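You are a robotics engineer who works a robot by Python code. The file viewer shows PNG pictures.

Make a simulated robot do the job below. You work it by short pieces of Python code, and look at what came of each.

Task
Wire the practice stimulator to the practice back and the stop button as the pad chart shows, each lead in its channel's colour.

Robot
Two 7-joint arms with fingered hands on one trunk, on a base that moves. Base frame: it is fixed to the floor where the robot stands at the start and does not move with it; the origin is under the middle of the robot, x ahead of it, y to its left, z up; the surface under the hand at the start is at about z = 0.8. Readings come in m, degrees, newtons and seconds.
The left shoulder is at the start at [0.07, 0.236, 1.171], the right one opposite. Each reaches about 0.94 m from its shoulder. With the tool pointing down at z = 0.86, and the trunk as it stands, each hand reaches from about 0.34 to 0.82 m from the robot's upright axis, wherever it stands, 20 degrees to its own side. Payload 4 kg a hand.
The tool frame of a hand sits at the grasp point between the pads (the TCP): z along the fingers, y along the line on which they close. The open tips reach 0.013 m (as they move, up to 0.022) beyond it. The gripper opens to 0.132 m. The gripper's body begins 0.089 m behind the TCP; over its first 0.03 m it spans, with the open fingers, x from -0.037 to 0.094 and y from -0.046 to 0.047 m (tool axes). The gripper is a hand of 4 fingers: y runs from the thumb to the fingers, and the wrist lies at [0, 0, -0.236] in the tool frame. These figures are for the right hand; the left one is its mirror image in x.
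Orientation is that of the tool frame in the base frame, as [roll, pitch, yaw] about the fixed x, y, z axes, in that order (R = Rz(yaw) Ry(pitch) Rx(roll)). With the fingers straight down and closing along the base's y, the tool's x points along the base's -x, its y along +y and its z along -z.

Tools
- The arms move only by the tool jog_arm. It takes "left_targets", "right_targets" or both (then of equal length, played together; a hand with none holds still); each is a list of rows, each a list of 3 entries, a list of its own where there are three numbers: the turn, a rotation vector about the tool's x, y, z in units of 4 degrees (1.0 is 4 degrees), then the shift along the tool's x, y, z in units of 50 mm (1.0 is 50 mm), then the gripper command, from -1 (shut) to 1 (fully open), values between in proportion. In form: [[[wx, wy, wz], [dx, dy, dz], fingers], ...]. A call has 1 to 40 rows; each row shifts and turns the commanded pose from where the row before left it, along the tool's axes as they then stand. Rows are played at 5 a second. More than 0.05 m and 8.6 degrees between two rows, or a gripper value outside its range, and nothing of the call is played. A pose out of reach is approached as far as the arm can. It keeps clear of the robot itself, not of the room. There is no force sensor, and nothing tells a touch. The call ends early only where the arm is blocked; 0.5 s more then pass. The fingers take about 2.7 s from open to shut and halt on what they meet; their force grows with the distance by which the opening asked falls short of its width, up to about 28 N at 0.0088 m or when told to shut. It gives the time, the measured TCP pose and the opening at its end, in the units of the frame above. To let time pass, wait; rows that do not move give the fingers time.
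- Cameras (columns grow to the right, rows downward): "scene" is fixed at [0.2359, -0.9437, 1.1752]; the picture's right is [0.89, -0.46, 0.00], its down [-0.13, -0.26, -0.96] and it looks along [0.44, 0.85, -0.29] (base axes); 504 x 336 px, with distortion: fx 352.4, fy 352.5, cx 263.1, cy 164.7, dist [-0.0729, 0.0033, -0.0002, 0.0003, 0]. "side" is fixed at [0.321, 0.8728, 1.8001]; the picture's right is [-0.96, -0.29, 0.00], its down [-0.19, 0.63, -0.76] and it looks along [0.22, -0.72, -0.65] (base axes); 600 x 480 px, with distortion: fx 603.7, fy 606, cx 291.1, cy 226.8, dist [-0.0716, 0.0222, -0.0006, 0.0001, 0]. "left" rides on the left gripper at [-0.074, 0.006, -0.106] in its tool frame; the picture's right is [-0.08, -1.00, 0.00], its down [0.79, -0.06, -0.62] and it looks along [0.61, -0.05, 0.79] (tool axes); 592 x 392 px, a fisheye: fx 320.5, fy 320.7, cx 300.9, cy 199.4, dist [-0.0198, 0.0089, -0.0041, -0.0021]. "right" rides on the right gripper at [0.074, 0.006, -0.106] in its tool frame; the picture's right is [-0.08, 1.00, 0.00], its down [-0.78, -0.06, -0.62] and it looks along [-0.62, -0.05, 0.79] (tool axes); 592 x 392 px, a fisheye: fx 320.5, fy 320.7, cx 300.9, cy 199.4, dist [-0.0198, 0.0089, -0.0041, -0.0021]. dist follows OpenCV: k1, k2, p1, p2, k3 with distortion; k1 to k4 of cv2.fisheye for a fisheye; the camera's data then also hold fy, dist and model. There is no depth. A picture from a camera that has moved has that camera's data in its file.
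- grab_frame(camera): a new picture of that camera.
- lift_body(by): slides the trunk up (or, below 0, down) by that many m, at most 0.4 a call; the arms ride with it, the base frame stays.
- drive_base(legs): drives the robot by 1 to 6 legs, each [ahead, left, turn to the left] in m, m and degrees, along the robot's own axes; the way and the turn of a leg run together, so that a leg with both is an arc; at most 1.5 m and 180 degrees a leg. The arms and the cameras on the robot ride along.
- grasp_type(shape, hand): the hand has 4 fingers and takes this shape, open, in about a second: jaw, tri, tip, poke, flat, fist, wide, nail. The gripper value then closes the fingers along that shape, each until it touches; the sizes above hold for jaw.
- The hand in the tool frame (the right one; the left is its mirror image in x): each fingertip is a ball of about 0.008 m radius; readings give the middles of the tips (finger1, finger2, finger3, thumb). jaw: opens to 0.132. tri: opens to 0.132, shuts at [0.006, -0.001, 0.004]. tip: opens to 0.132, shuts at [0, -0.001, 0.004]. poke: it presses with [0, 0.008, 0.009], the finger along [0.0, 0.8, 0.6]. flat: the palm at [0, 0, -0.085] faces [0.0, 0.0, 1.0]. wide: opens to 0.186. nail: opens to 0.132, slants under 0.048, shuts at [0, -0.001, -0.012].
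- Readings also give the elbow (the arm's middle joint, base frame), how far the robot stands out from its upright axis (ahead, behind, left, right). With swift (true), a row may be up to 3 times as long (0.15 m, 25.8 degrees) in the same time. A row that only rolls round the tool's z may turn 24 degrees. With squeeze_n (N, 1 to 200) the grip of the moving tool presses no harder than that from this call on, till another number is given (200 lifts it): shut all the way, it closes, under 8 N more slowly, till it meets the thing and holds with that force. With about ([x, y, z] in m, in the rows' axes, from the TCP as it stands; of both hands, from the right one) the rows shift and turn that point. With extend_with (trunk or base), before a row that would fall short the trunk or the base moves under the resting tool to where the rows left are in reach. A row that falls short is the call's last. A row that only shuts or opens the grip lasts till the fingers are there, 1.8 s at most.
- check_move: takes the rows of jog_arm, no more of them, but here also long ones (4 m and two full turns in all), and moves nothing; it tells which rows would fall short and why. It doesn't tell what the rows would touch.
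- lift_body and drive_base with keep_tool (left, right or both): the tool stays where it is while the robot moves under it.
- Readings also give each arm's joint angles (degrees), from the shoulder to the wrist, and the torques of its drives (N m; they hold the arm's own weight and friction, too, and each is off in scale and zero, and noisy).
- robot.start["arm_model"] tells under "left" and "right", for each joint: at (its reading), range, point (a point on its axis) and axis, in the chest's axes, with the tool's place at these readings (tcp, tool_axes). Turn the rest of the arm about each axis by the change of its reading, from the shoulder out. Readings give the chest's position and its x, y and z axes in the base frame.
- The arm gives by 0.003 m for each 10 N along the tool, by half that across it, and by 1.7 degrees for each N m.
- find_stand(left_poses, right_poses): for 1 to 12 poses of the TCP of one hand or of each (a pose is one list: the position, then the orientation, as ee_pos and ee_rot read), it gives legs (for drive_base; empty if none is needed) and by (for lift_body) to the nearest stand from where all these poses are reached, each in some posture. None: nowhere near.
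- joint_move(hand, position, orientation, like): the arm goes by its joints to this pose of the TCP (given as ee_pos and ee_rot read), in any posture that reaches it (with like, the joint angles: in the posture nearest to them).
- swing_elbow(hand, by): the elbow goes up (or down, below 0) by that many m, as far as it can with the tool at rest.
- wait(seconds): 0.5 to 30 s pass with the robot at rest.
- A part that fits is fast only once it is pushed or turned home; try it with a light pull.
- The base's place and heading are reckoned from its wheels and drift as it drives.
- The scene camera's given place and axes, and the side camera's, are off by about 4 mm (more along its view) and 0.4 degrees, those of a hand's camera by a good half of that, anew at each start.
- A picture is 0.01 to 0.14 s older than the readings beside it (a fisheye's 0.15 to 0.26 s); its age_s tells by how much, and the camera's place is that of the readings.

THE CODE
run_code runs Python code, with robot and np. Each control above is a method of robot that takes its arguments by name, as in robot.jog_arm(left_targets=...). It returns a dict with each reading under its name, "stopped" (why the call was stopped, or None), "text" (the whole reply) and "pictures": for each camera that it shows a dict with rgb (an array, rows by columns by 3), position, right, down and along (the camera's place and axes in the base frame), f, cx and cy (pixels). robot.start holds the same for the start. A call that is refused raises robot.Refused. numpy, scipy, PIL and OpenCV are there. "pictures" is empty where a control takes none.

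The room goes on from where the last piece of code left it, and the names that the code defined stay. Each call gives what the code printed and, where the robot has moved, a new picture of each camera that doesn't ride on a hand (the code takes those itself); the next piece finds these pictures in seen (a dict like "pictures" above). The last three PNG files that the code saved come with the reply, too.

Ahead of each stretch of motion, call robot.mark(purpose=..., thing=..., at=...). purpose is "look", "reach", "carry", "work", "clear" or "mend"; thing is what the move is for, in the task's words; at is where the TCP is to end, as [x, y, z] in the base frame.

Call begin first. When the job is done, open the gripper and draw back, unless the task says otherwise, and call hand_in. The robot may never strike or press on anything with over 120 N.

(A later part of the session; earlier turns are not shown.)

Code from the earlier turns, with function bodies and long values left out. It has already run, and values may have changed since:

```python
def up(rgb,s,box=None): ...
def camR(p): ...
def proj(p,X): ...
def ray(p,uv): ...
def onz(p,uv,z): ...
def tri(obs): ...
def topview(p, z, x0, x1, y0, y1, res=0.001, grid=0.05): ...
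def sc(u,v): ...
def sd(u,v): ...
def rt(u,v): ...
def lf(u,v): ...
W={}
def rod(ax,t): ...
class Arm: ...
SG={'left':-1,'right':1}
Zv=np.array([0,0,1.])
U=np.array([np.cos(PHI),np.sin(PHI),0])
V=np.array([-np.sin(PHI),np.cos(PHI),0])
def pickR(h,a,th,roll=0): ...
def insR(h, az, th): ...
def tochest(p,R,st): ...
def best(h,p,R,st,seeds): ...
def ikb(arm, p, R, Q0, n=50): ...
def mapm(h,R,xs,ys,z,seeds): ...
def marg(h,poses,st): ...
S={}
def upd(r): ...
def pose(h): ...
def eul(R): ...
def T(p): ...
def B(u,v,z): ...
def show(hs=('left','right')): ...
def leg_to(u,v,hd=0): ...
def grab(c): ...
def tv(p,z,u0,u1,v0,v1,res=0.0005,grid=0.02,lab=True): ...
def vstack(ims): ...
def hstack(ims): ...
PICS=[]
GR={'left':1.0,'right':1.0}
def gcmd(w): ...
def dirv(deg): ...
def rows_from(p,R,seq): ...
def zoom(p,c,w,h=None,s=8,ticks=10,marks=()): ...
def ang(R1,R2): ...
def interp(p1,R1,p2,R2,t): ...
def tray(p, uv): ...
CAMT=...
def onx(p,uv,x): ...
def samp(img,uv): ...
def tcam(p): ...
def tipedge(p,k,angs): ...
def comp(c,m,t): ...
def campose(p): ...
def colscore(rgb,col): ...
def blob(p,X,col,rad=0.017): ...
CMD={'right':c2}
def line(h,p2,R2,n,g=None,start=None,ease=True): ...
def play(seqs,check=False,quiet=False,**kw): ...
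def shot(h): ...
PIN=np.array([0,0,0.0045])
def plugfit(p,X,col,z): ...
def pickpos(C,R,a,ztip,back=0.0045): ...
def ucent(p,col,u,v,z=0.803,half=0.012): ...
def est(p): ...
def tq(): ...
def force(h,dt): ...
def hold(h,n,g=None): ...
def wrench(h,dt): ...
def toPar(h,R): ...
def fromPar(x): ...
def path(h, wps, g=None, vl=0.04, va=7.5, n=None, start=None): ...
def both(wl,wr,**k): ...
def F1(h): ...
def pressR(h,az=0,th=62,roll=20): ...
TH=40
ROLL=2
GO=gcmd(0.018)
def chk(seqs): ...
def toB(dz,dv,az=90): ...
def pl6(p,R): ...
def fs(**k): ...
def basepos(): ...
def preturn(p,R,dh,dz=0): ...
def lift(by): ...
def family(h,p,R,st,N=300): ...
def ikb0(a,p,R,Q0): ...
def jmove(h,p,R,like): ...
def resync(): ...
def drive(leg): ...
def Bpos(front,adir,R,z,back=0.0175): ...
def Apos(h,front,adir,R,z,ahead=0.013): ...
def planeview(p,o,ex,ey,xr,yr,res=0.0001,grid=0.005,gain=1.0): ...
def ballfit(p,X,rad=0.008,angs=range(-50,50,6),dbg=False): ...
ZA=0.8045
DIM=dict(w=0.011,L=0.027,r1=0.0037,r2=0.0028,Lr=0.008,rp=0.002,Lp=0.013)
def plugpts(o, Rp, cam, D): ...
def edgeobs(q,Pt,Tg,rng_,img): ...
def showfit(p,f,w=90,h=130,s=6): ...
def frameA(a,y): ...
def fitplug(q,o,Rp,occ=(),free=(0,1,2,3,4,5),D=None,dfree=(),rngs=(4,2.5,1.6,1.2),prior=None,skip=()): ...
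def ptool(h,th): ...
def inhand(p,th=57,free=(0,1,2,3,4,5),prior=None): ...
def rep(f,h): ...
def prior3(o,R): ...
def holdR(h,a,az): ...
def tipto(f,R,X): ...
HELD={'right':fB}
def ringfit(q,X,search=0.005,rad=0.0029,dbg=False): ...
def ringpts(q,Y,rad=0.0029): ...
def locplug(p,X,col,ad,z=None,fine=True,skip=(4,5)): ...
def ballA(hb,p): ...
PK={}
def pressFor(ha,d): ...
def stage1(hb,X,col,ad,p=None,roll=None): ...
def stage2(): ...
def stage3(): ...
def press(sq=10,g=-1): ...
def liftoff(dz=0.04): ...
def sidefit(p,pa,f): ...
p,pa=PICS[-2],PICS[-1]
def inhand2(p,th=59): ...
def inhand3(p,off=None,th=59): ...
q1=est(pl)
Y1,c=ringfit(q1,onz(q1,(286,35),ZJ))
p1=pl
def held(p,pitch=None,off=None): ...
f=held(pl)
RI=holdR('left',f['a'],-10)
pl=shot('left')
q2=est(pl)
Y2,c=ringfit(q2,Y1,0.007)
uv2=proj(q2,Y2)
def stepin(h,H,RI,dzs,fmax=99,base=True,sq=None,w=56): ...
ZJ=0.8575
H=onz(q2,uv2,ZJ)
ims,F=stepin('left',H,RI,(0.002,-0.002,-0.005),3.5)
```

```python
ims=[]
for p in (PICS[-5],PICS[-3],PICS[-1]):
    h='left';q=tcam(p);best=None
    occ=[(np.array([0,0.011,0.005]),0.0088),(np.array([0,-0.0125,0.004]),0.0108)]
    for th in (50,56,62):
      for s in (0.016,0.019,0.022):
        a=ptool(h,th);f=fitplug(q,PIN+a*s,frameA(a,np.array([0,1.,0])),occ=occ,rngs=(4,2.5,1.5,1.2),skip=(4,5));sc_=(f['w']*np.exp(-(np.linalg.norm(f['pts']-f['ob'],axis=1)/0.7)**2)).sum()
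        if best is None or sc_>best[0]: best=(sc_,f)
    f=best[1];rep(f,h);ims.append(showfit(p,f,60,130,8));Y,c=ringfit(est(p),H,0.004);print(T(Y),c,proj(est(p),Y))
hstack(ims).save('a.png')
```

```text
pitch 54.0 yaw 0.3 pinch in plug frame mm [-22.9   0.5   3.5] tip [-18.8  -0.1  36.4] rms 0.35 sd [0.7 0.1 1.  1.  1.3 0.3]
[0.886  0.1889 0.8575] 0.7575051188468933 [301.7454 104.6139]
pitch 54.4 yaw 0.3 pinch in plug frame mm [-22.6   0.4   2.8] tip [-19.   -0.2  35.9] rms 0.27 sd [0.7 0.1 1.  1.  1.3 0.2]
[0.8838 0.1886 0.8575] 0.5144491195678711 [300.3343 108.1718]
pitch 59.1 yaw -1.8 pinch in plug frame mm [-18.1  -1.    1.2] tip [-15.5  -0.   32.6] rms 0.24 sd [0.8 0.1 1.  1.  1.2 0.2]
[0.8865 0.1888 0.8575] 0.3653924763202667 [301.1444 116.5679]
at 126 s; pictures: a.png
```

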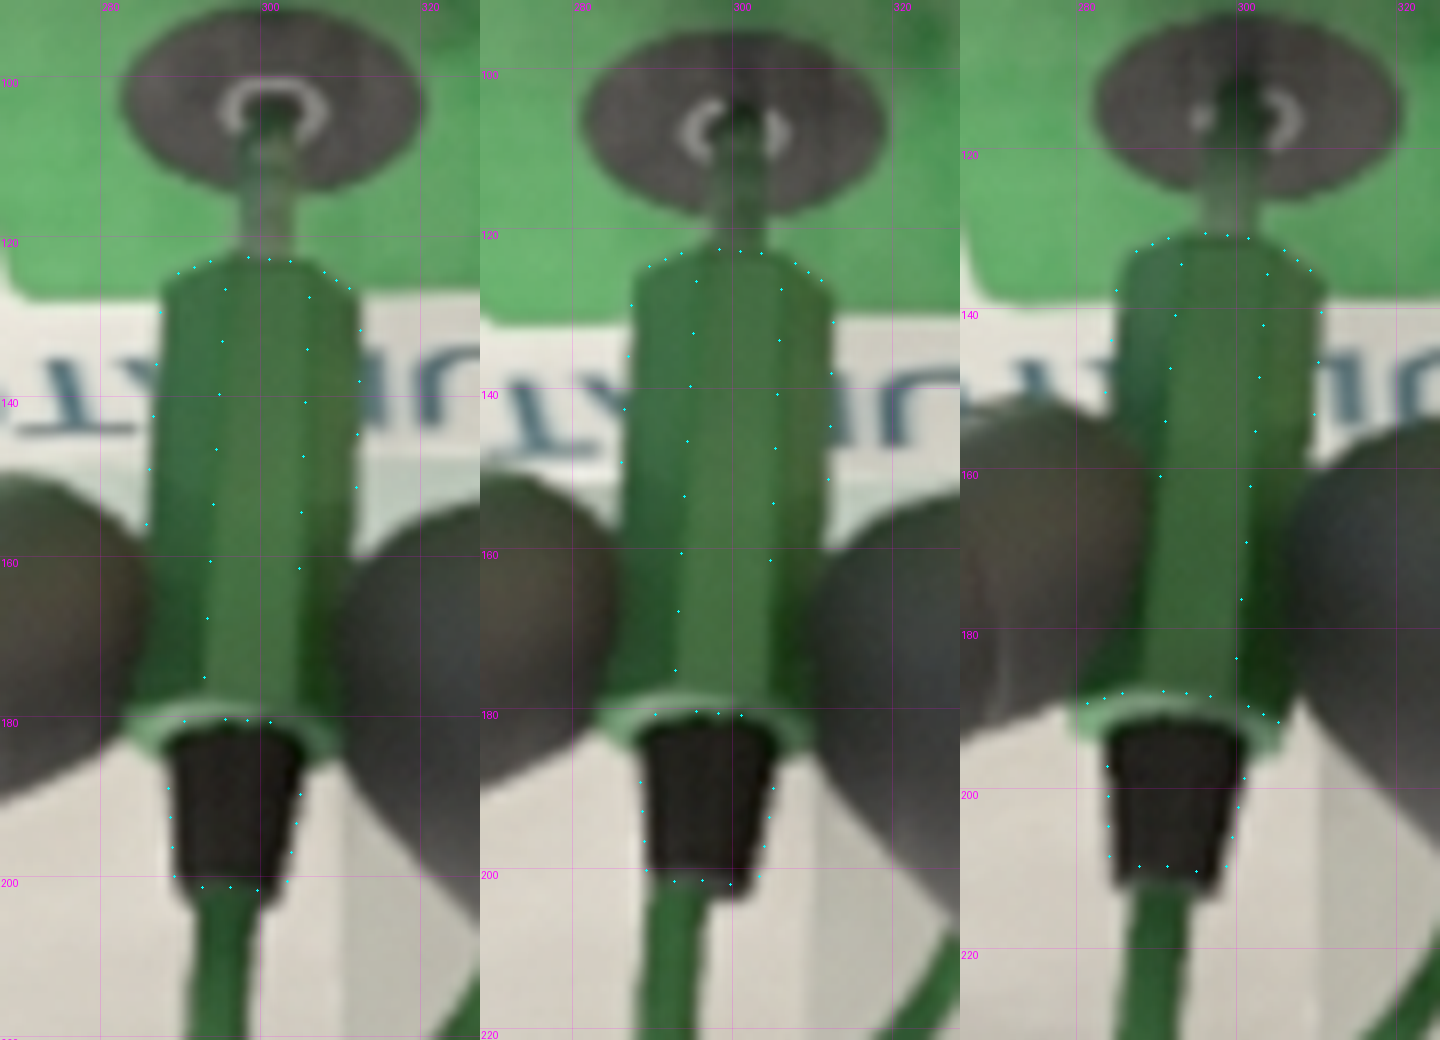

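```python
robot.mark(purpose='mend',thing='green lead into jack 3A',at=CMD['left'][0].round(3).tolist())
p=PICS[-1];q=est(p);q['position']=q['position']+[0,0,0.0016]
tipw=onz(q,(299.6,116.5),ZJ+0.002);hw=onz(q,(301.1,116.5),ZJ);print('tip',T(tipw),'hole',T(hw))
tt=CMD['left'][1].T@(tipw-CMD['left'][0]-[0,0,0.0016]);print('tip in tool',tt)
for off in(-0.002,-0.0035):
    d=tt-PIN;th=np.degrees(np.arctan2(d[2],-d[0])+np.arcsin(off/np.linalg.norm(d)));print(off,th)
shift=(hw-tipw)*[1,1,0];print(T(shift))
p0,R0=CMD['left']
r=play({'left':[(p0+[0,0,0.0035],R0,GR['left']),(p0+[0,0,0.0045]+shift,R0,GR['left'])]})
p=shot('left');p=shot('left');zoom(dict(p,rgb=(255*(p['rgb']/255.)**0.7).astype(np.uint8)),(299,150),70,130,8,10).save('a.png')
```

```text
tip [0.8859 0.1881 0.8595] hole [0.8885 0.1885 0.8575]
tip in tool [-0.0132  0.0001  0.0333]
-0.002 61.6940361119822
-0.0035 58.9734118538472
[ 0.0026  0.0004 -0.    ]
left err mm [0.4 0.4 2.1] deg [ 0.16 -0.   -0.08] w 0.0075 q [  83.   66. -116.  104.  -37.  -32.   42.]
at 129 s; pictures: scene, side, a.png
```

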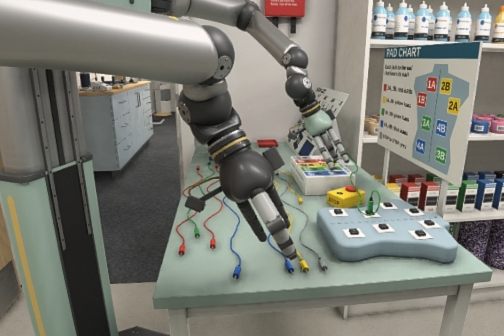

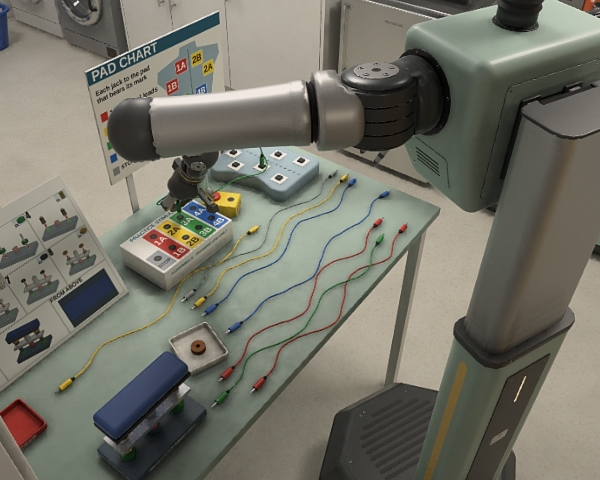

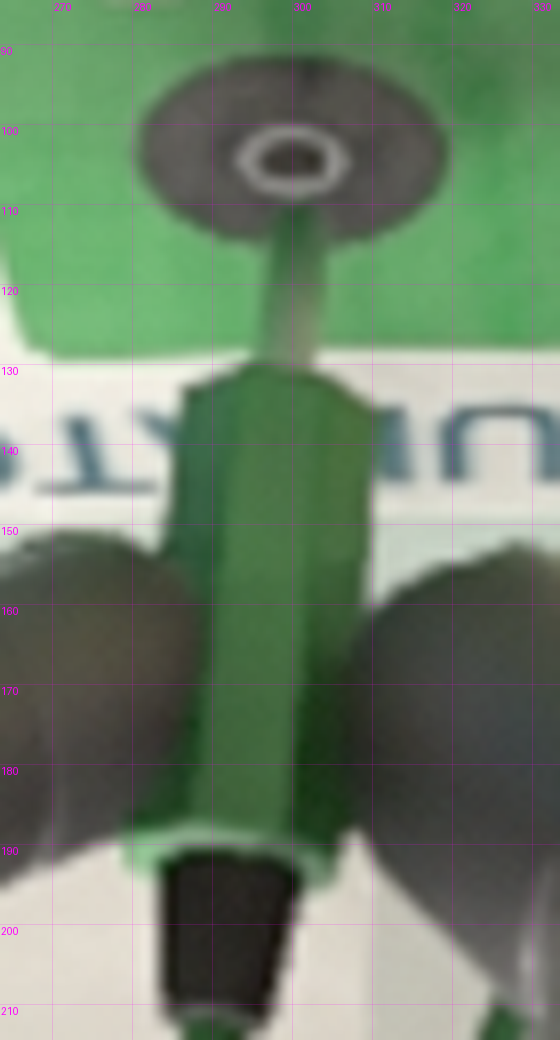

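```python
def down(h,steps,fmax=99,w=56,s=6,hh=120):
    ims=[];t0=tq()[h]
    for d in steps:
        tg=CMD[h][0]+(np.array([0,0,-d]) if np.isscalar(d) else d);n=max(1,int(np.ceil(np.linalg.norm(tg-CMD[h][0])/0.004)))
        r=play({h:line(h,tg,CMD[h][1],n,ease=False)},quiet=True);F=force(h,tq()[h]-PK['tb']);p=shot(h);p=shot(h)
        print(d,F,(T(pose(h)[0]-CMD[h][0])*1000).round(1),S[h+'_grip_width'])
        ims.append(zoom(dict(p,rgb=(255*(p['rgb']/255.)**0.7).astype(np.uint8)),(299,150),w,hh,s,10))
        if F[2]>fmax: break
    return ims,F
ims,F=down('left',(0.003,0.0015));hstack(ims).save('a.png')
```

```text
0.003 [ 0.8 -0.4 -1.5] [ 0.5 -2.   1.4] 0.0075
0.0015 [ 0.8 -0.4 -1.3] [-0.  -0.5  1.4] 0.0075
at 131 s; pictures: scene, side, a.png
```

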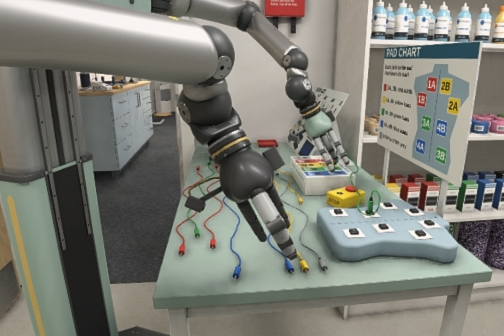

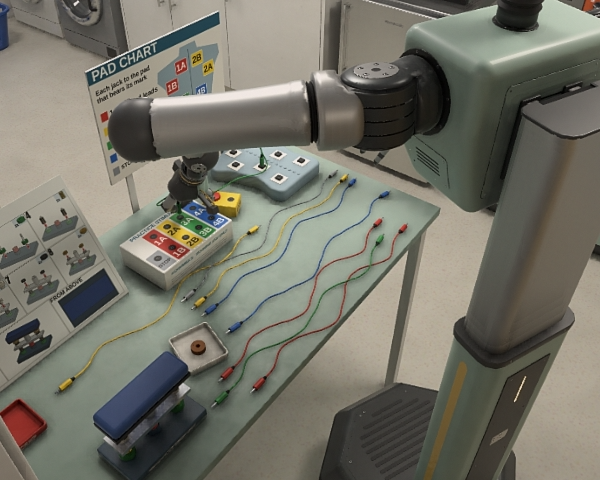

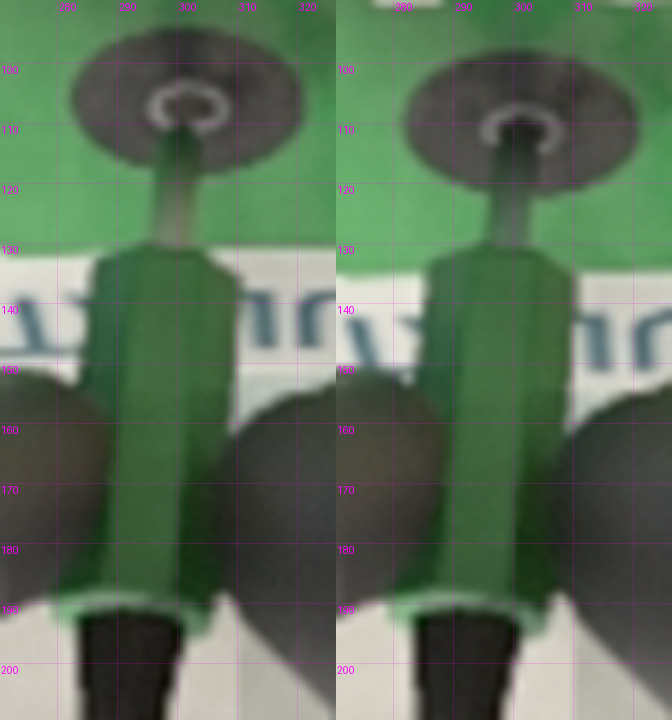

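```python
ims,F=down('left',(-CMD['left'][1][:,1]*0.0005-Zv*0.0015,0.0015,0.002),2.0);hstack(ims).save('a.png')
```

```text
[ 0.0003  0.0004 -0.0015] [-0.3  0.5 -0. ] [ 0.2 -0.2  0.1] 0.0075
0.0015 [ 1.6 -0.7 -1.9] [ 0.2 -0.5  1.1] 0.0075
0.002 [ 0.6 -0.   1.6] [0.1 0.1 2.7] 0.0075
at 133 s; pictures: scene, side, a.png
```

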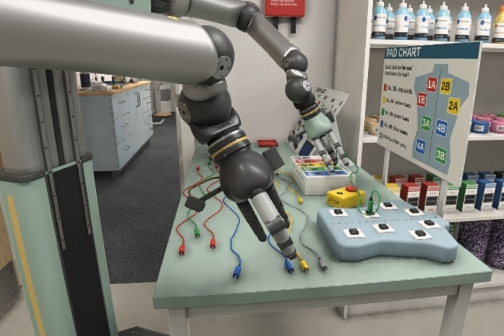

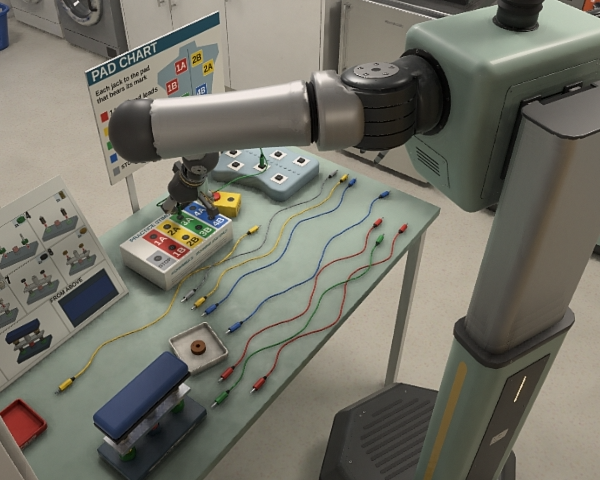

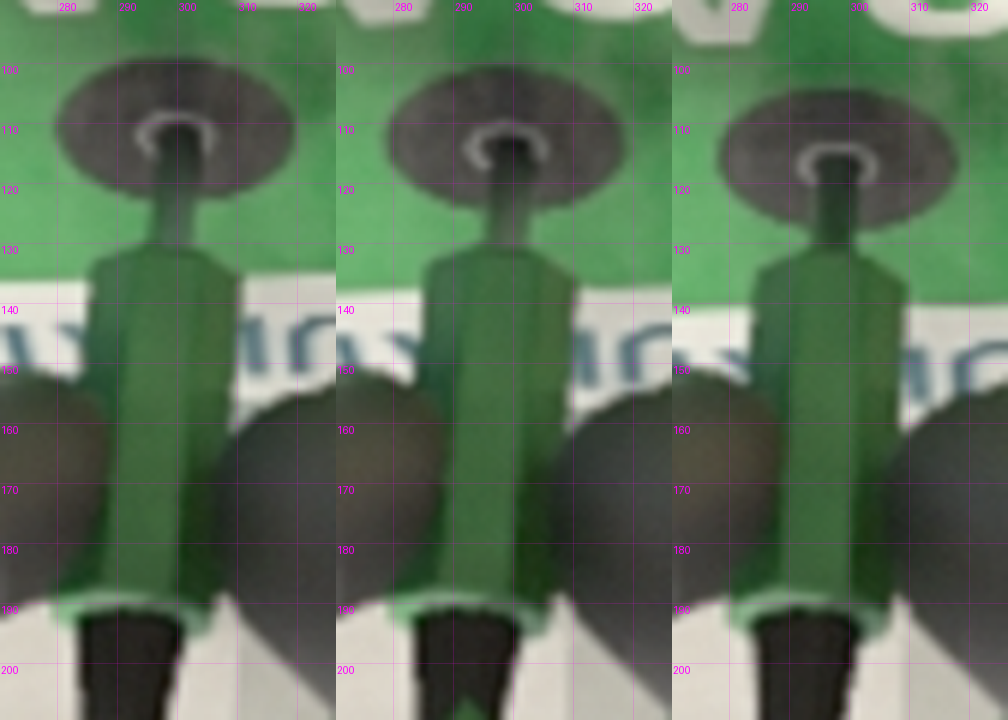

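```python
robot.mark(purpose='work',thing='green lead into jack 3A',at=(CMD['left'][0]-[0,0,0.011]).round(3).tolist())
ims,F=down('left',(0.004,0.004,0.003),12);hstack(ims).save('a.png')
```

```text
0.004 [ 0.9 -0.1  1.9] [ 1.  -0.2  3.6] 0.0067
0.004 [0.2 0.3 6.6] [ 0.5 -1.4  5.4] 0.0063
0.003 [-1.6  1.3 12.1] [-0.2  0.   6.8] 0.0064
at 135 s; pictures: scene, side, a.png
```

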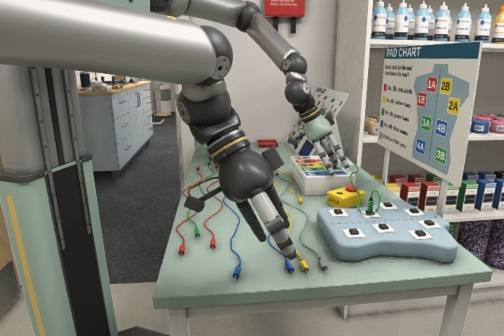

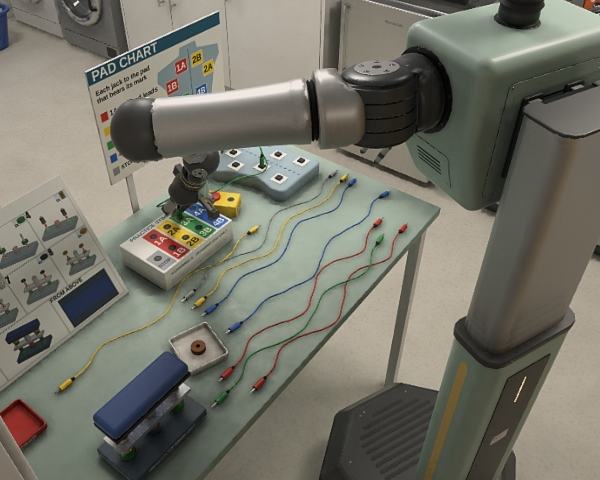

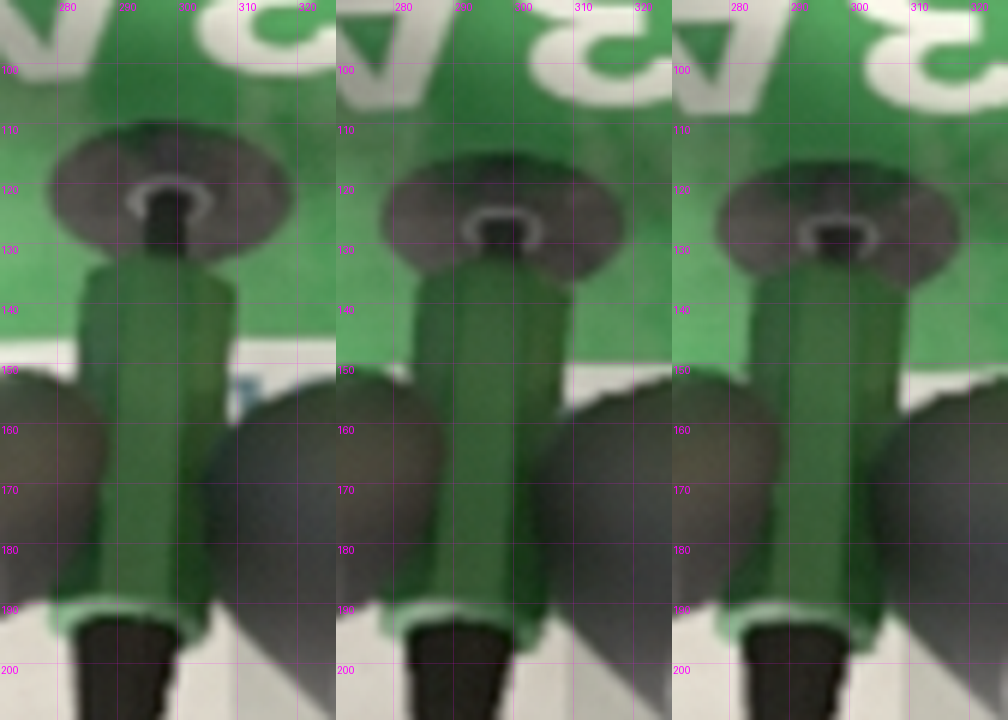

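```python
ims,F=down('left',(0.002,0.002,0.002),20);hstack(ims).save('a.png');print(S['left_fingertips'])
```

```text
0.002 [-1.8  1.8 12.5] [ 0.6 -1.3  7.6] 0.0066
0.002 [-1.8  1.8 13.9] [-0.6 -1.   8.3] 0.0069
0.002 [-0.4  0.8 12.1] [ 1.1 -0.4  7.5] 0.0069
[[-0.0228, 0.0792, 0.0034], [0.0, 0.0085, 0.0037], [0.0222, 0.078, 0.004], [0.0002, -0.012, 0.0026]]
at 137 s; pictures: scene, side, a.png
```

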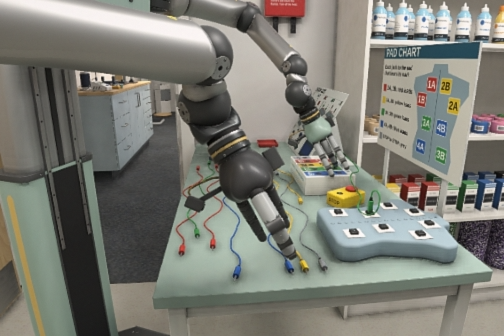

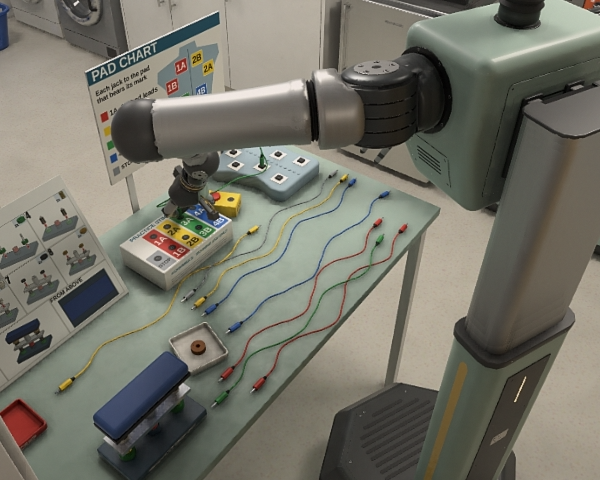

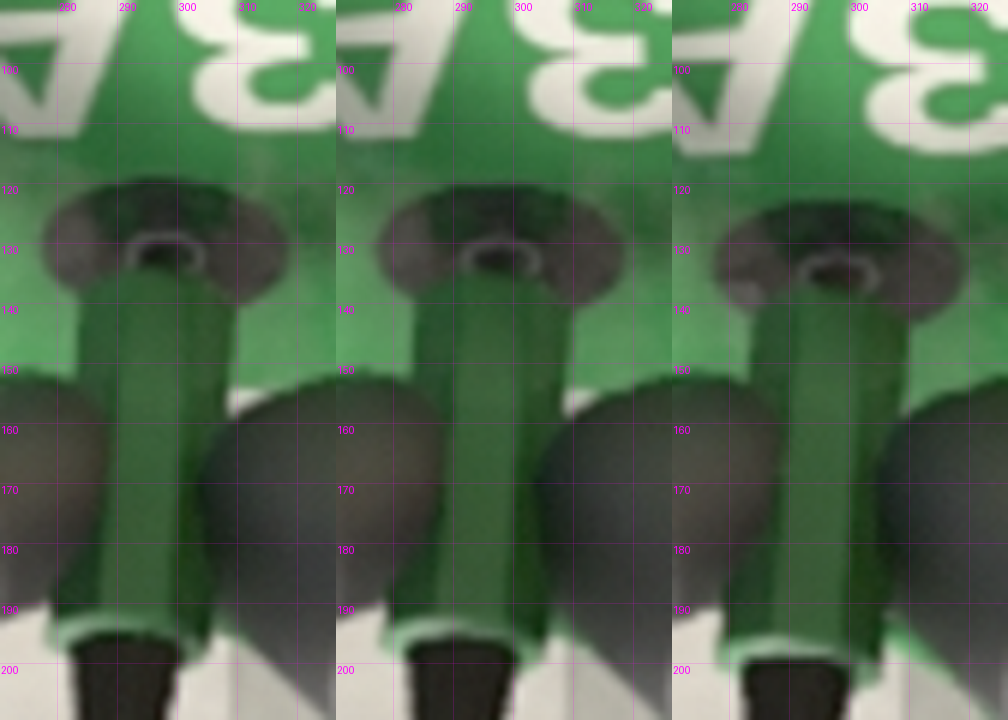

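```python
robot.mark(purpose='mend',thing='green lead into jack 3A',at=CMD['left'][0].round(3).tolist())
p0,R0=CMD['left'];G2=gcmd(0.017)
r=play({'left':[(p0+[0,0,0.004],R0,GR['left']),(p0+[0,0,0.007],R0,GR['left']),(p0+[0,0,0.007],R0,G2),(p0+[0,0,0.010],R0,G2),(p0+[0,0,0.010],R0,G2)]})
p=shot('left');p=shot('left');q=est(p)
pinch=CMD['left'][0]+CMD['left'][1]@PIN;print('pinch',T(pinch))
def rowfit(q,Y,dvs):
    o=[]
    for dv in dvs:
        a,c=ringfit(q,Y+V*dv,0.004);o.append(a);print('  ',dv,T(a),round(c,2))
    return np.array(o)
J=rowfit(q,H+U*0.002,(-0.0445,0.0445,0.089))
zoom(dict(p,rgb=(255*(p['rgb']/255.)**0.7).astype(np.uint8)),(299,160),240,130,6,10,marks=[proj(q,j) for j in J]).save('a.png')
```

```text
left err mm [-0.9  0.9  1.7] deg [ 0.16 -0.1  -0.08] w 0.0156 q [  80.   65. -116.  102.  -34.  -32.   40.]
pinch [0.886  0.1894 0.8775]
   -0.0445 [0.8869 0.1428 0.8575] 0.88
   0.0445 [0.8878 0.2334 0.8575] 0.82
   0.089 [0.8883 0.2784 0.8575] 0.88
at 139 s; pictures: scene, side, a.png
```

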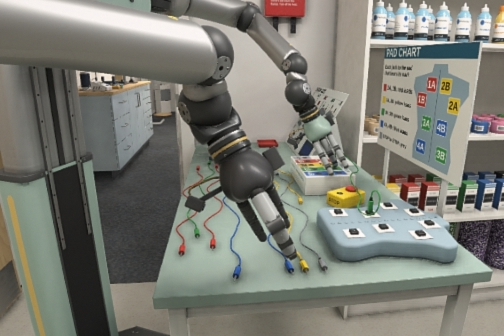

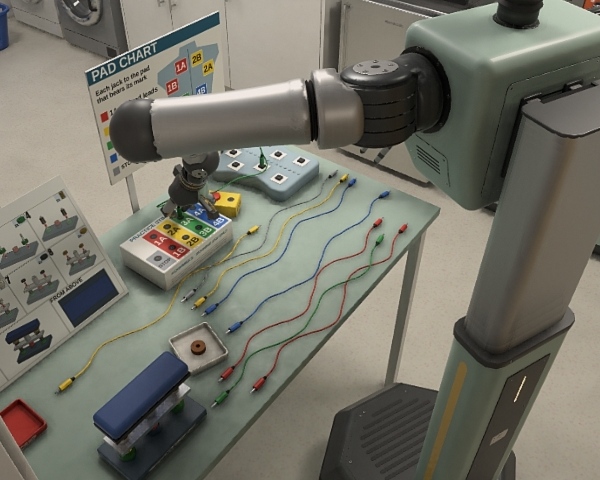

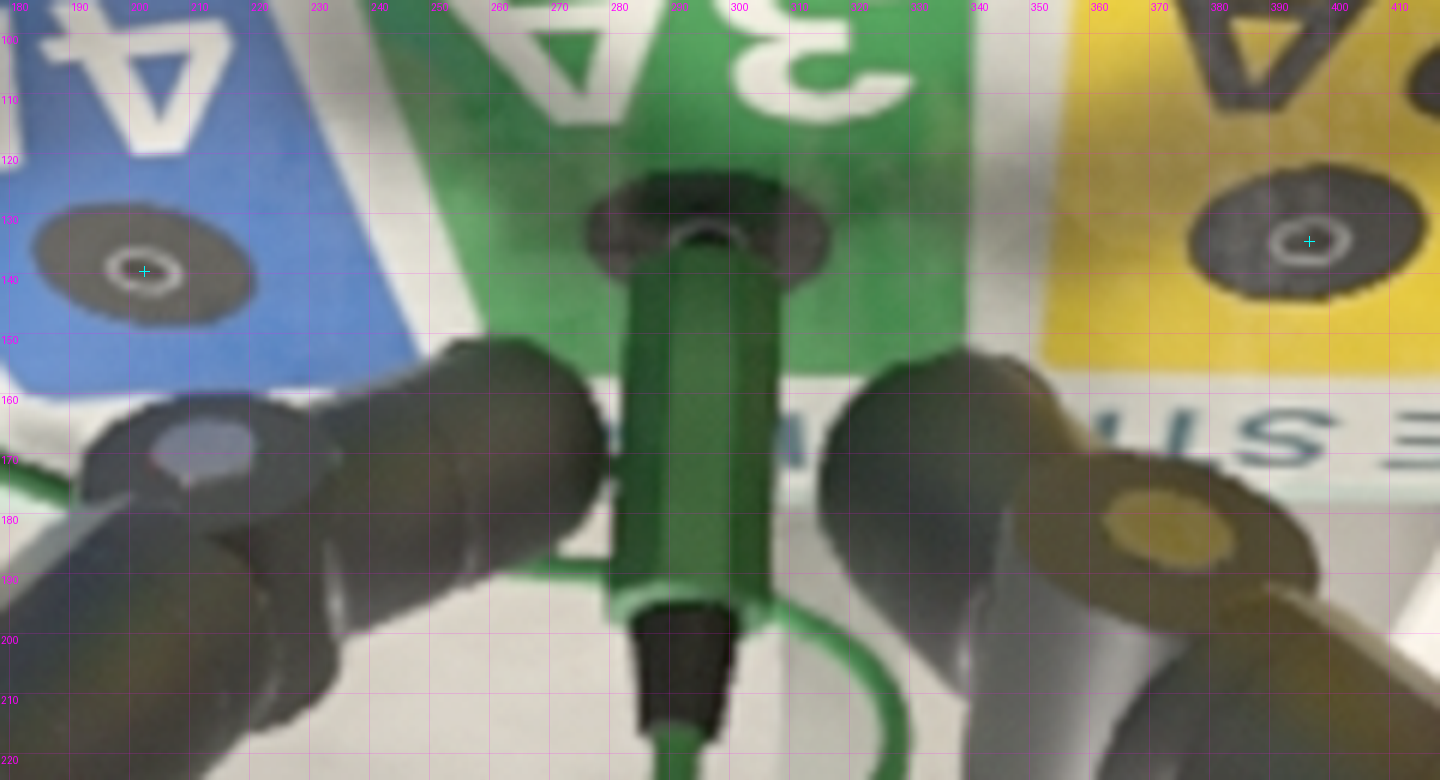

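```python
p0,R0=CMD['left'];p1_=p0+U*0.0015+R0[:,1]*0.0012+Zv*0.002
r=play({'left':[(p1_,R0,G2),(p1_,R0,G2),(p1_,R0,-1)]},squeeze_n=24)
robot.mark(purpose='work',thing='green lead into jack 3A',at=(CMD['left'][0]-[0,0,0.004]).round(3).tolist())
ims,F=down('left',(0.005,0.003,0.003,0.002),19);hstack(ims).save('a.png');print(S['left_fingertips'])
```

```text
left err mm [-0.9  0.6  1.2] deg [ 0.1  -0.1  -0.17] w 0.0087 q [  80.   65. -116.  102.  -34.  -32.   40.]
0.005 [0.1 0.5 4.1] [-0.  -0.6  5.1] 0.0089
0.003 [0.8 1.2 8.3] [ 1.8 -0.2  7.3] 0.0097
0.003 [1.  1.3 8.1] [1.9 0.3 6.2] 0.0099
0.002 [2.2 1.5 8.3] [ 2.  -0.2  8. ] 0.01
[[-0.0233, 0.0808, 0.0026], [0.0001, 0.01, 0.0045], [0.0233, 0.0784, 0.0036], [-0.001, -0.0115, 0.0024]]
at 143 s; pictures: scene, side, a.png
```

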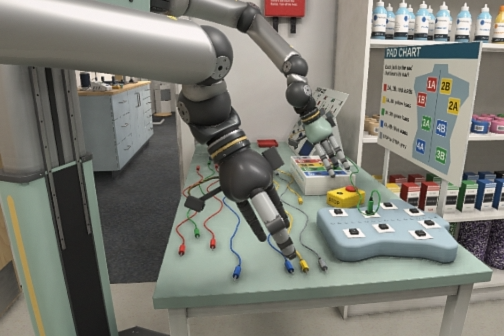

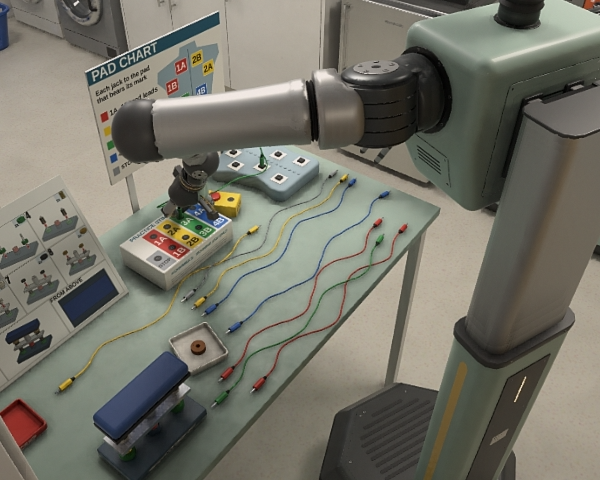

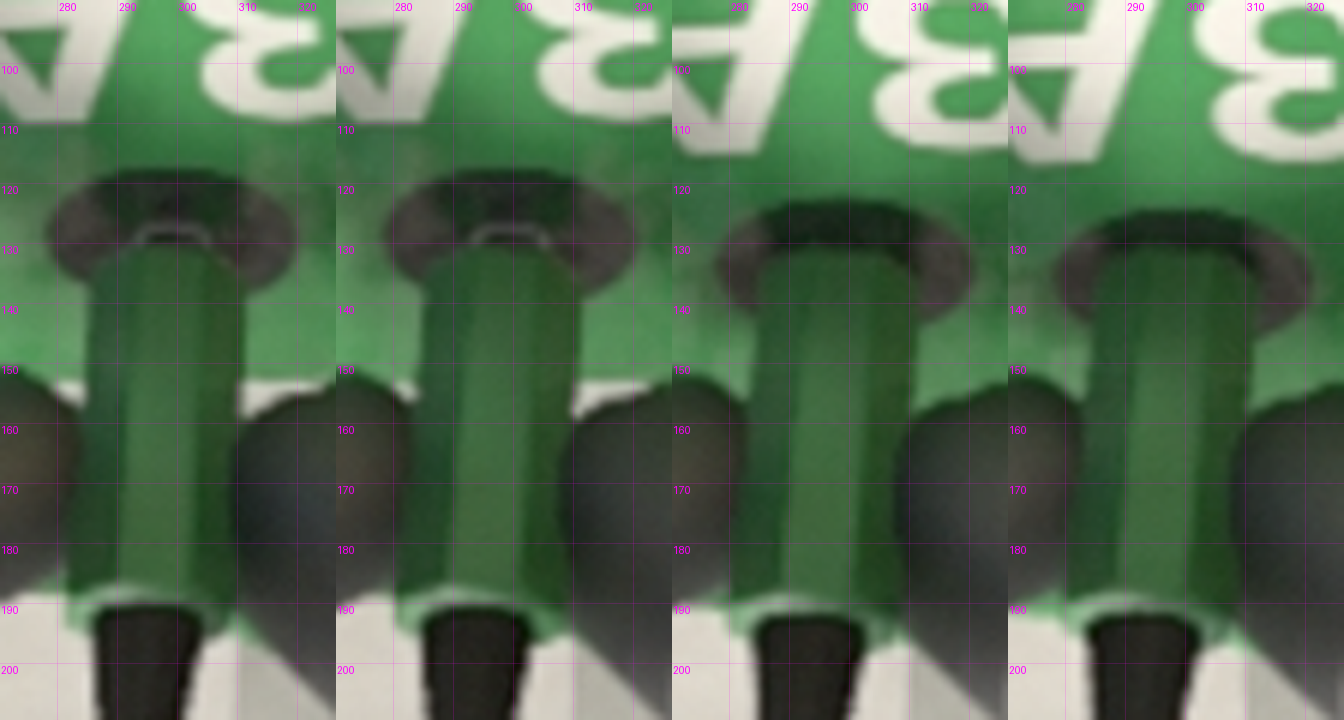

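```python
ims,F=down('left',(0.002,0.002),15)
ims2,F=down('left',(-0.010,-0.004));hstack(ims+ims2).save('a.png')
```

```text
0.002 [ 3.7  1.5 12.4] [ 1.9 -0.3  9.7] 0.0097
0.002 [ 1.1  2.9 17.5] [ 2.4 -1.  10.6] 0.0106
-0.01 [ 5.5 -1.5 -4. ] [ 1.5 -0.9  1.7] 0.0104
-0.004 [  4.5  -3.2 -10.5] [ 1.9 -0.  -2.2] 0.0101
at 145 s; pictures: scene, side, a.png
```

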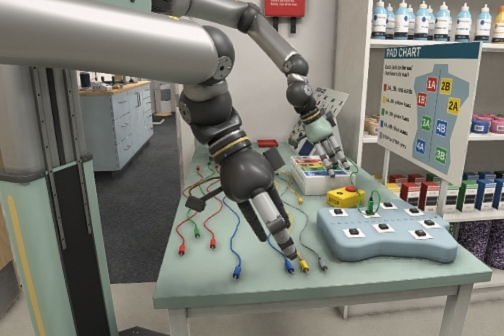

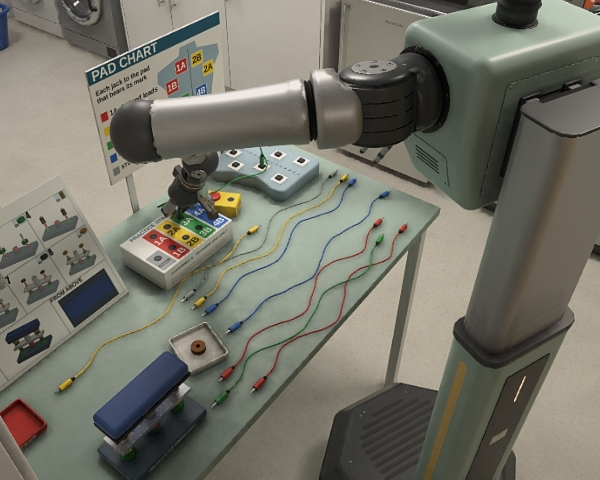

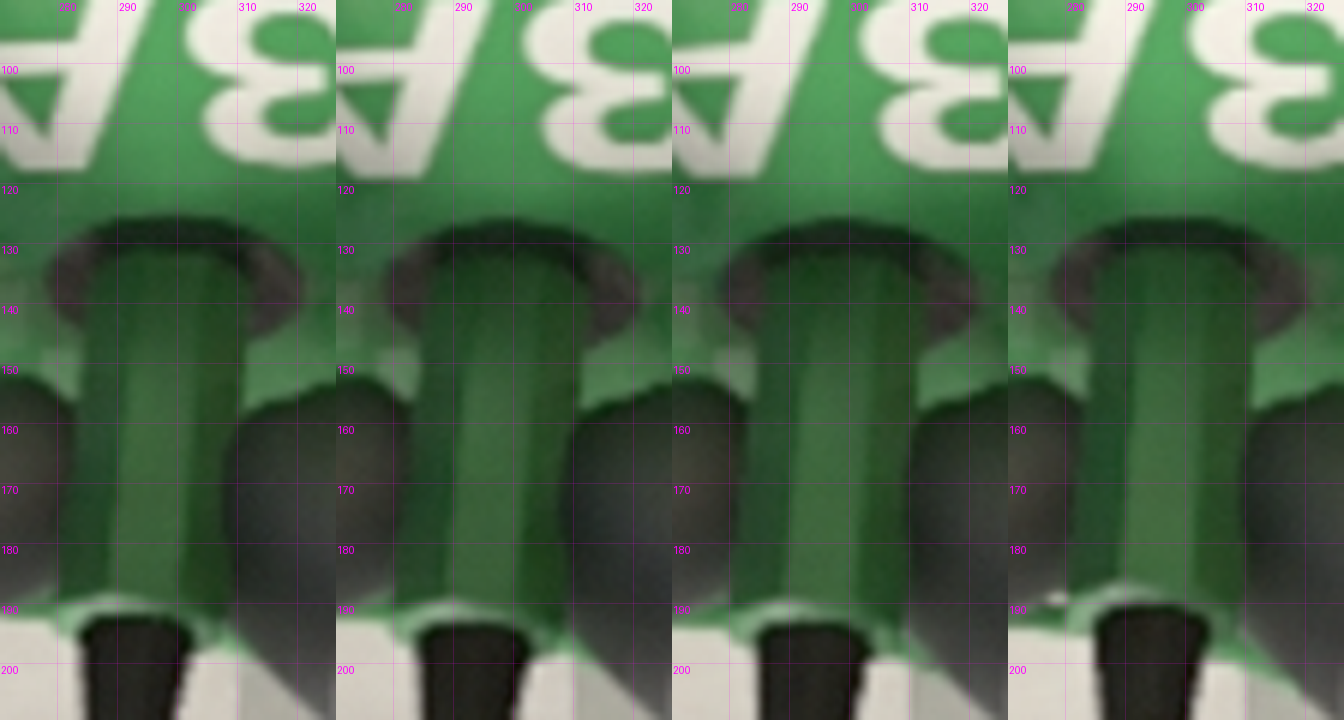

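```python
def release(h,unload=0.0):
    p0,R0=CMD[h];back=-R0[:,2]*0.5+Zv*0.5;g=gcmd(0.019);p0=p0+[0,0,unload]
    robot.mark(purpose='clear',thing=PK.get('name','lead'),at=(p0+back*0.06).round(3).tolist())
    r=play({h:[(p0,R0,GR[h])]+[(p0,R0,g)]*2+line(h,p0+back*0.06,R0,3,g,start=(p0,R0),ease=False)},quiet=True);p=shot(h);return shot(h)
PK['name']='green lead'
pl=release('left',-0.003);up(pl['rgb'],1.5).save('a.png')
# pad layout from the right camera
names=['p4A','p3A','p1B','p1A','p2B','p2A','p4B','p3B']
for i in (1,49,51):
    q=est(PICS[i]) if i>1 else PICS[i];o=[]
    for k in names:
        X=W[k]-U*0.007;X[2]=0.846;uv=proj(q,X)
        if not(8<uv[0]<584 and 8<uv[1]<384): o.append(k+' -');continue
        Y,c=ringfit(q,X,0.006);o.append('%s %.4f %.4f (%.2f)'%(k,*T(Y)[:2],c))
    print(i,o)
i=[p['i'] for p in PICS if p['h']=='right' and p.get('cmd') and abs(T(p['cmd'][0])[0]-0.86)<0.03 and p['cmd'][0][2]>0.9 and p['i']>52][0];q=est(PICS[i]);print(i,[(k,T(ringfit(q,B(*(T(W[k])[:2]-[0.007,0]),0.846),0.006)[0])[:2],round(ringfit(q,B(*(T(W[k])[:2]-[0.007,0]),0.846),0.006)[1],2)) for k in ('p4B','p2A','p2B','p1B')])
q=est(pl)
for k,(u,v) in dict(j4A=(0.885,0.143),j2A=(0.886,0.233),j1A=(0.887,0.278),j4B=(0.823,0.144),j3B=(0.823,0.189),j2B=(0.824,0.234),j1B=(0.825,0.279),jST=(0.825,0.324)).items():
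    Y,c=ringfit(q,B(u,v,ZJ),0.005);print(k,T(Y)[:2],round(c,2),proj(q,Y).round())
```

```text
1 ['p4A 0.8037 -0.0913 (0.70)', 'p3A 0.8793 -0.0980 (0.18)', 'p1B 0.9431 -0.0572 (0.22)', 'p1A 0.9894 -0.1000 (0.30)', 'p2B 0.9896 -0.1641 (0.38)', 'p2A 0.9347 -0.2180 (0.41)', 'p4B 0.8735 -0.1788 (0.60)', 'p3B 0.8032 -0.1926 (0.58)']
49 ['p4A -', 'p3A 0.8757 -0.1015 (0.86)', 'p1B 0.9398 -0.0620 (0.81)', 'p1A 0.9867 -0.1058 (0.54)', 'p2B 0.9880 -0.1727 (0.36)', 'p2A 0.9416 -0.2168 (0.82)', 'p4B -', 'p3B -']
51 ['p4A -', 'p3A 0.8760 -0.1004 (0.69)', 'p1B 0.9351 -0.0657 (0.20)', 'p1A 0.9863 -0.1092 (0.34)', 'p2B 0.9892 -0.1721 (0.54)', 'p2A 0.9426 -0.2167 (0.72)', 'p4B 0.8767 -0.1766 (0.83)', 'p3B -']
65 [('p4B', array([ 0.8801, -0.1748]), 0.94), ('p2A', array([ 0.942 , -0.2123]), 0.29), ('p2B', array([ 0.9868, -0.1665]), 0.17), ('p1B', array([ 0.9388, -0.0627]), 0.24)]
j4A [0.887  0.1426] 0.9 [225.  80.]
j2A [0.888  0.2325] 0.88 [378.  74.]
j1A [0.8886 0.2773] 0.89 [450.  78.]
j4B [0.8253 0.147 ] 0.31 [199.  -5.]
j3B [0.8281 0.1926] 0.07 [297. -14.]
j2B [0.8292 0.2342] 0.09 [390. -13.]
j1B [0.8199 0.2756] 0.18 [478. -20.]
jST [0.8262 0.3243] 0.88 [554.  10.]
at 148 s; pictures: scene, side, a.png
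```

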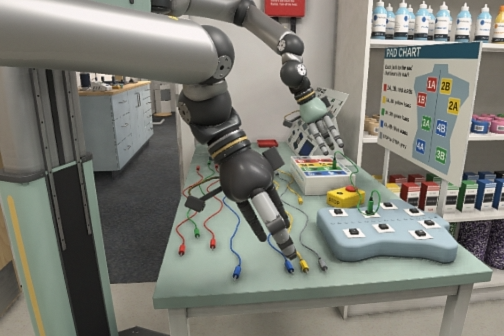

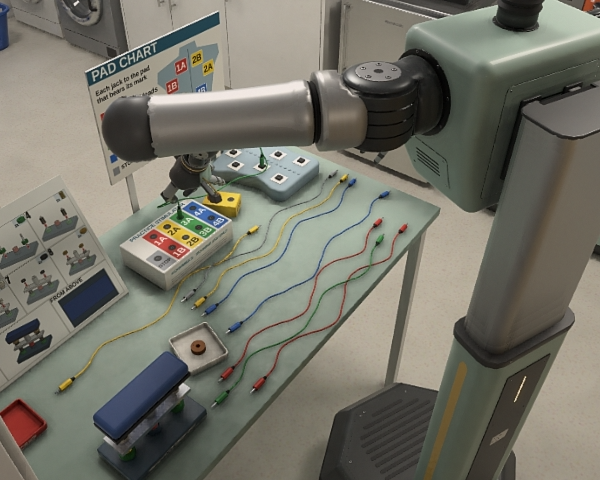

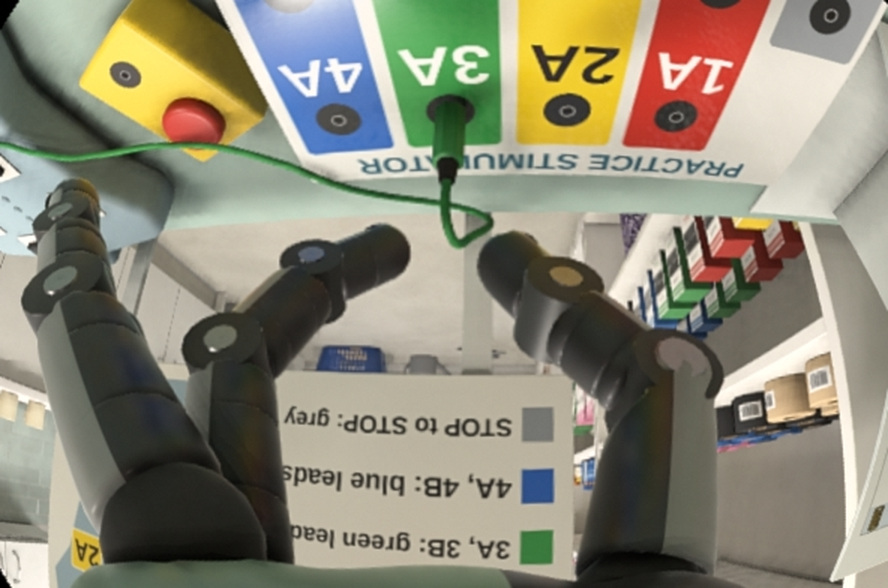

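```python
PK['name']='blue lead'
robot.mark(purpose='reach',thing='blue lead',at=B(0.62,-0.238,0.812).round(3).tolist())
RBl=pickR('left',-V,TH,ROLL);pB=B(0.625,-0.215,0.885)-RBl@PIN
x0=toPar('left',CMD['left'][1]);x1=toPar('left',RBl)
sl=path('left',[(B(0.77,0.08,1.0),fromPar(x0*0.7+x1*0.3)),(B(0.65,-0.15,0.96),fromPar(x0*0.1+x1*0.9)),(pB,RBl)],g=GO)
t=chk({'left':sl});print(len(sl),t)
if t.startswith('every'):
    r=play({'left':sl},squeeze_n=18);pl=shot('left');pl=shot('left')
    tv(est(pl),ZA,0.52,0.8,-0.3,-0.15,0.0003,0.02).save('a.png');print(T(CMD['right'][0]+CMD['right'][1]@F1('right')))
```

```text
19 every row is in reach
left err mm [-2.2  1.6  1.4] deg [0.18 0.06 0.33] w 0.0185 q [ 63.  31. -99. 104. -27. -25. 162.]
[ 0.6048 -0.2698  0.8853]
at 152 s; pictures: scene, side, a.png
```

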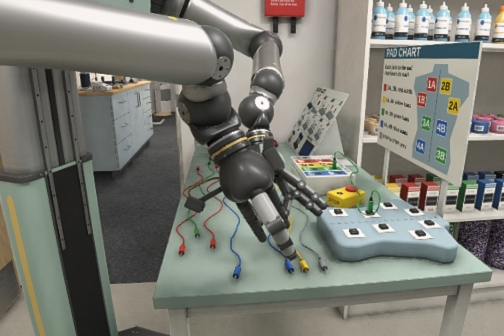

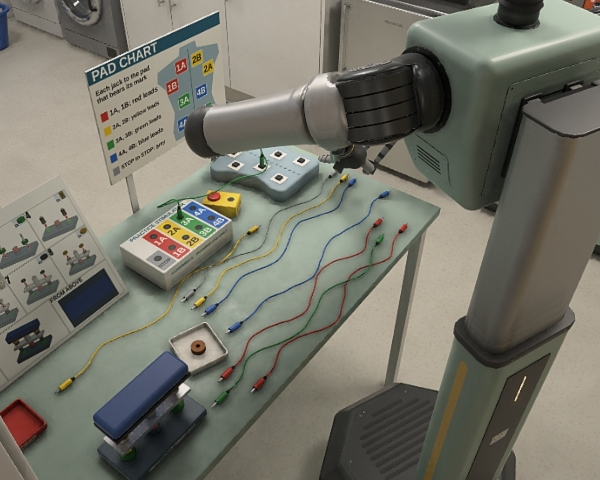

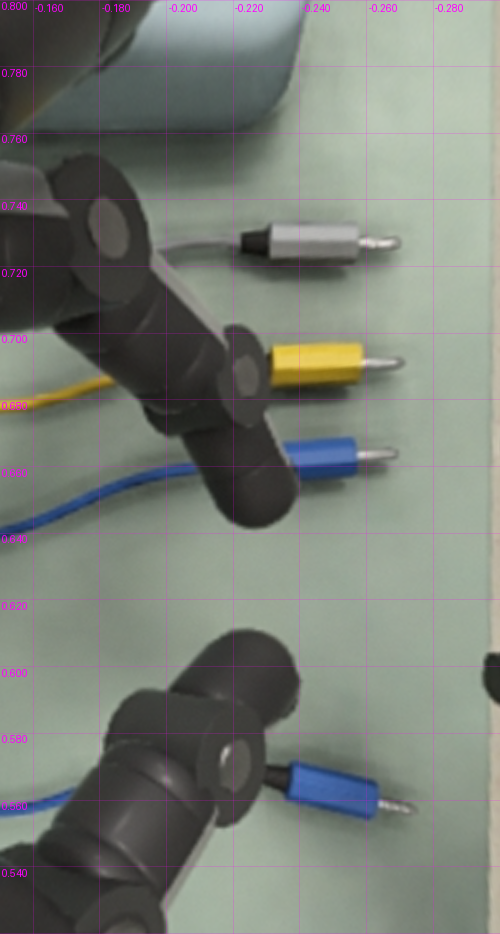

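```python
def push(ha,pts,RA=None,zlow=0.8097,after=None):
    # pts: (u,v) of the fingertip's middle along the push
    RA=CMD[ha][1] if RA is None else RA;o=RA@F1(ha)
    s=path(ha,[(B(*pts[0],0.845)-o,RA),(B(*pts[0],0.826)-o,RA)],vl=0.03)
    s+=line(ha,B(*pts[0],zlow)-o,RA,3,start=s[-1])
    s+=path(ha,[(B(*p,zlow)-o,RA) for p in pts[1:]],vl=0.012,start=s[-1])
    d=B(*pts[-1],0)-B(*pts[-2],0);d/=np.linalg.norm(d)
    s+=line(ha,B(*pts[-1],0.83)-d*0.004-o,RA,2,start=s[-1])
    if after is not None: s+=path(ha,[(after-o,RA)],vl=0.03,start=s[-1])
    t=chk({ha:s})
    if not t.startswith('every'): print(t);return False
    r=play({ha:s});return not r['stopped']
robot.mark(purpose='work',thing='blue lead',at=(B(0.6235,-0.241,0.81)-CMD['right'][1]@F1('right')).round(3).tolist())
push('right',[(0.676,-0.241),(0.6232,-0.241)],pressR('right'),after=B(0.612,-0.275,0.845))
pl=shot('left');pl=shot('left');tv(est(pl),ZA,0.52,0.8,-0.3,-0.15,0.0003,0.02).save('a.png')
```

```text
right err mm [-0.2  0.4  1.5] deg [ 0.16 -0.24  0.01] w 0.0176 q [ 58.  45. -87. 106. -50. -57.  10.]
at 157 s; pictures: scene, side, a.png
```

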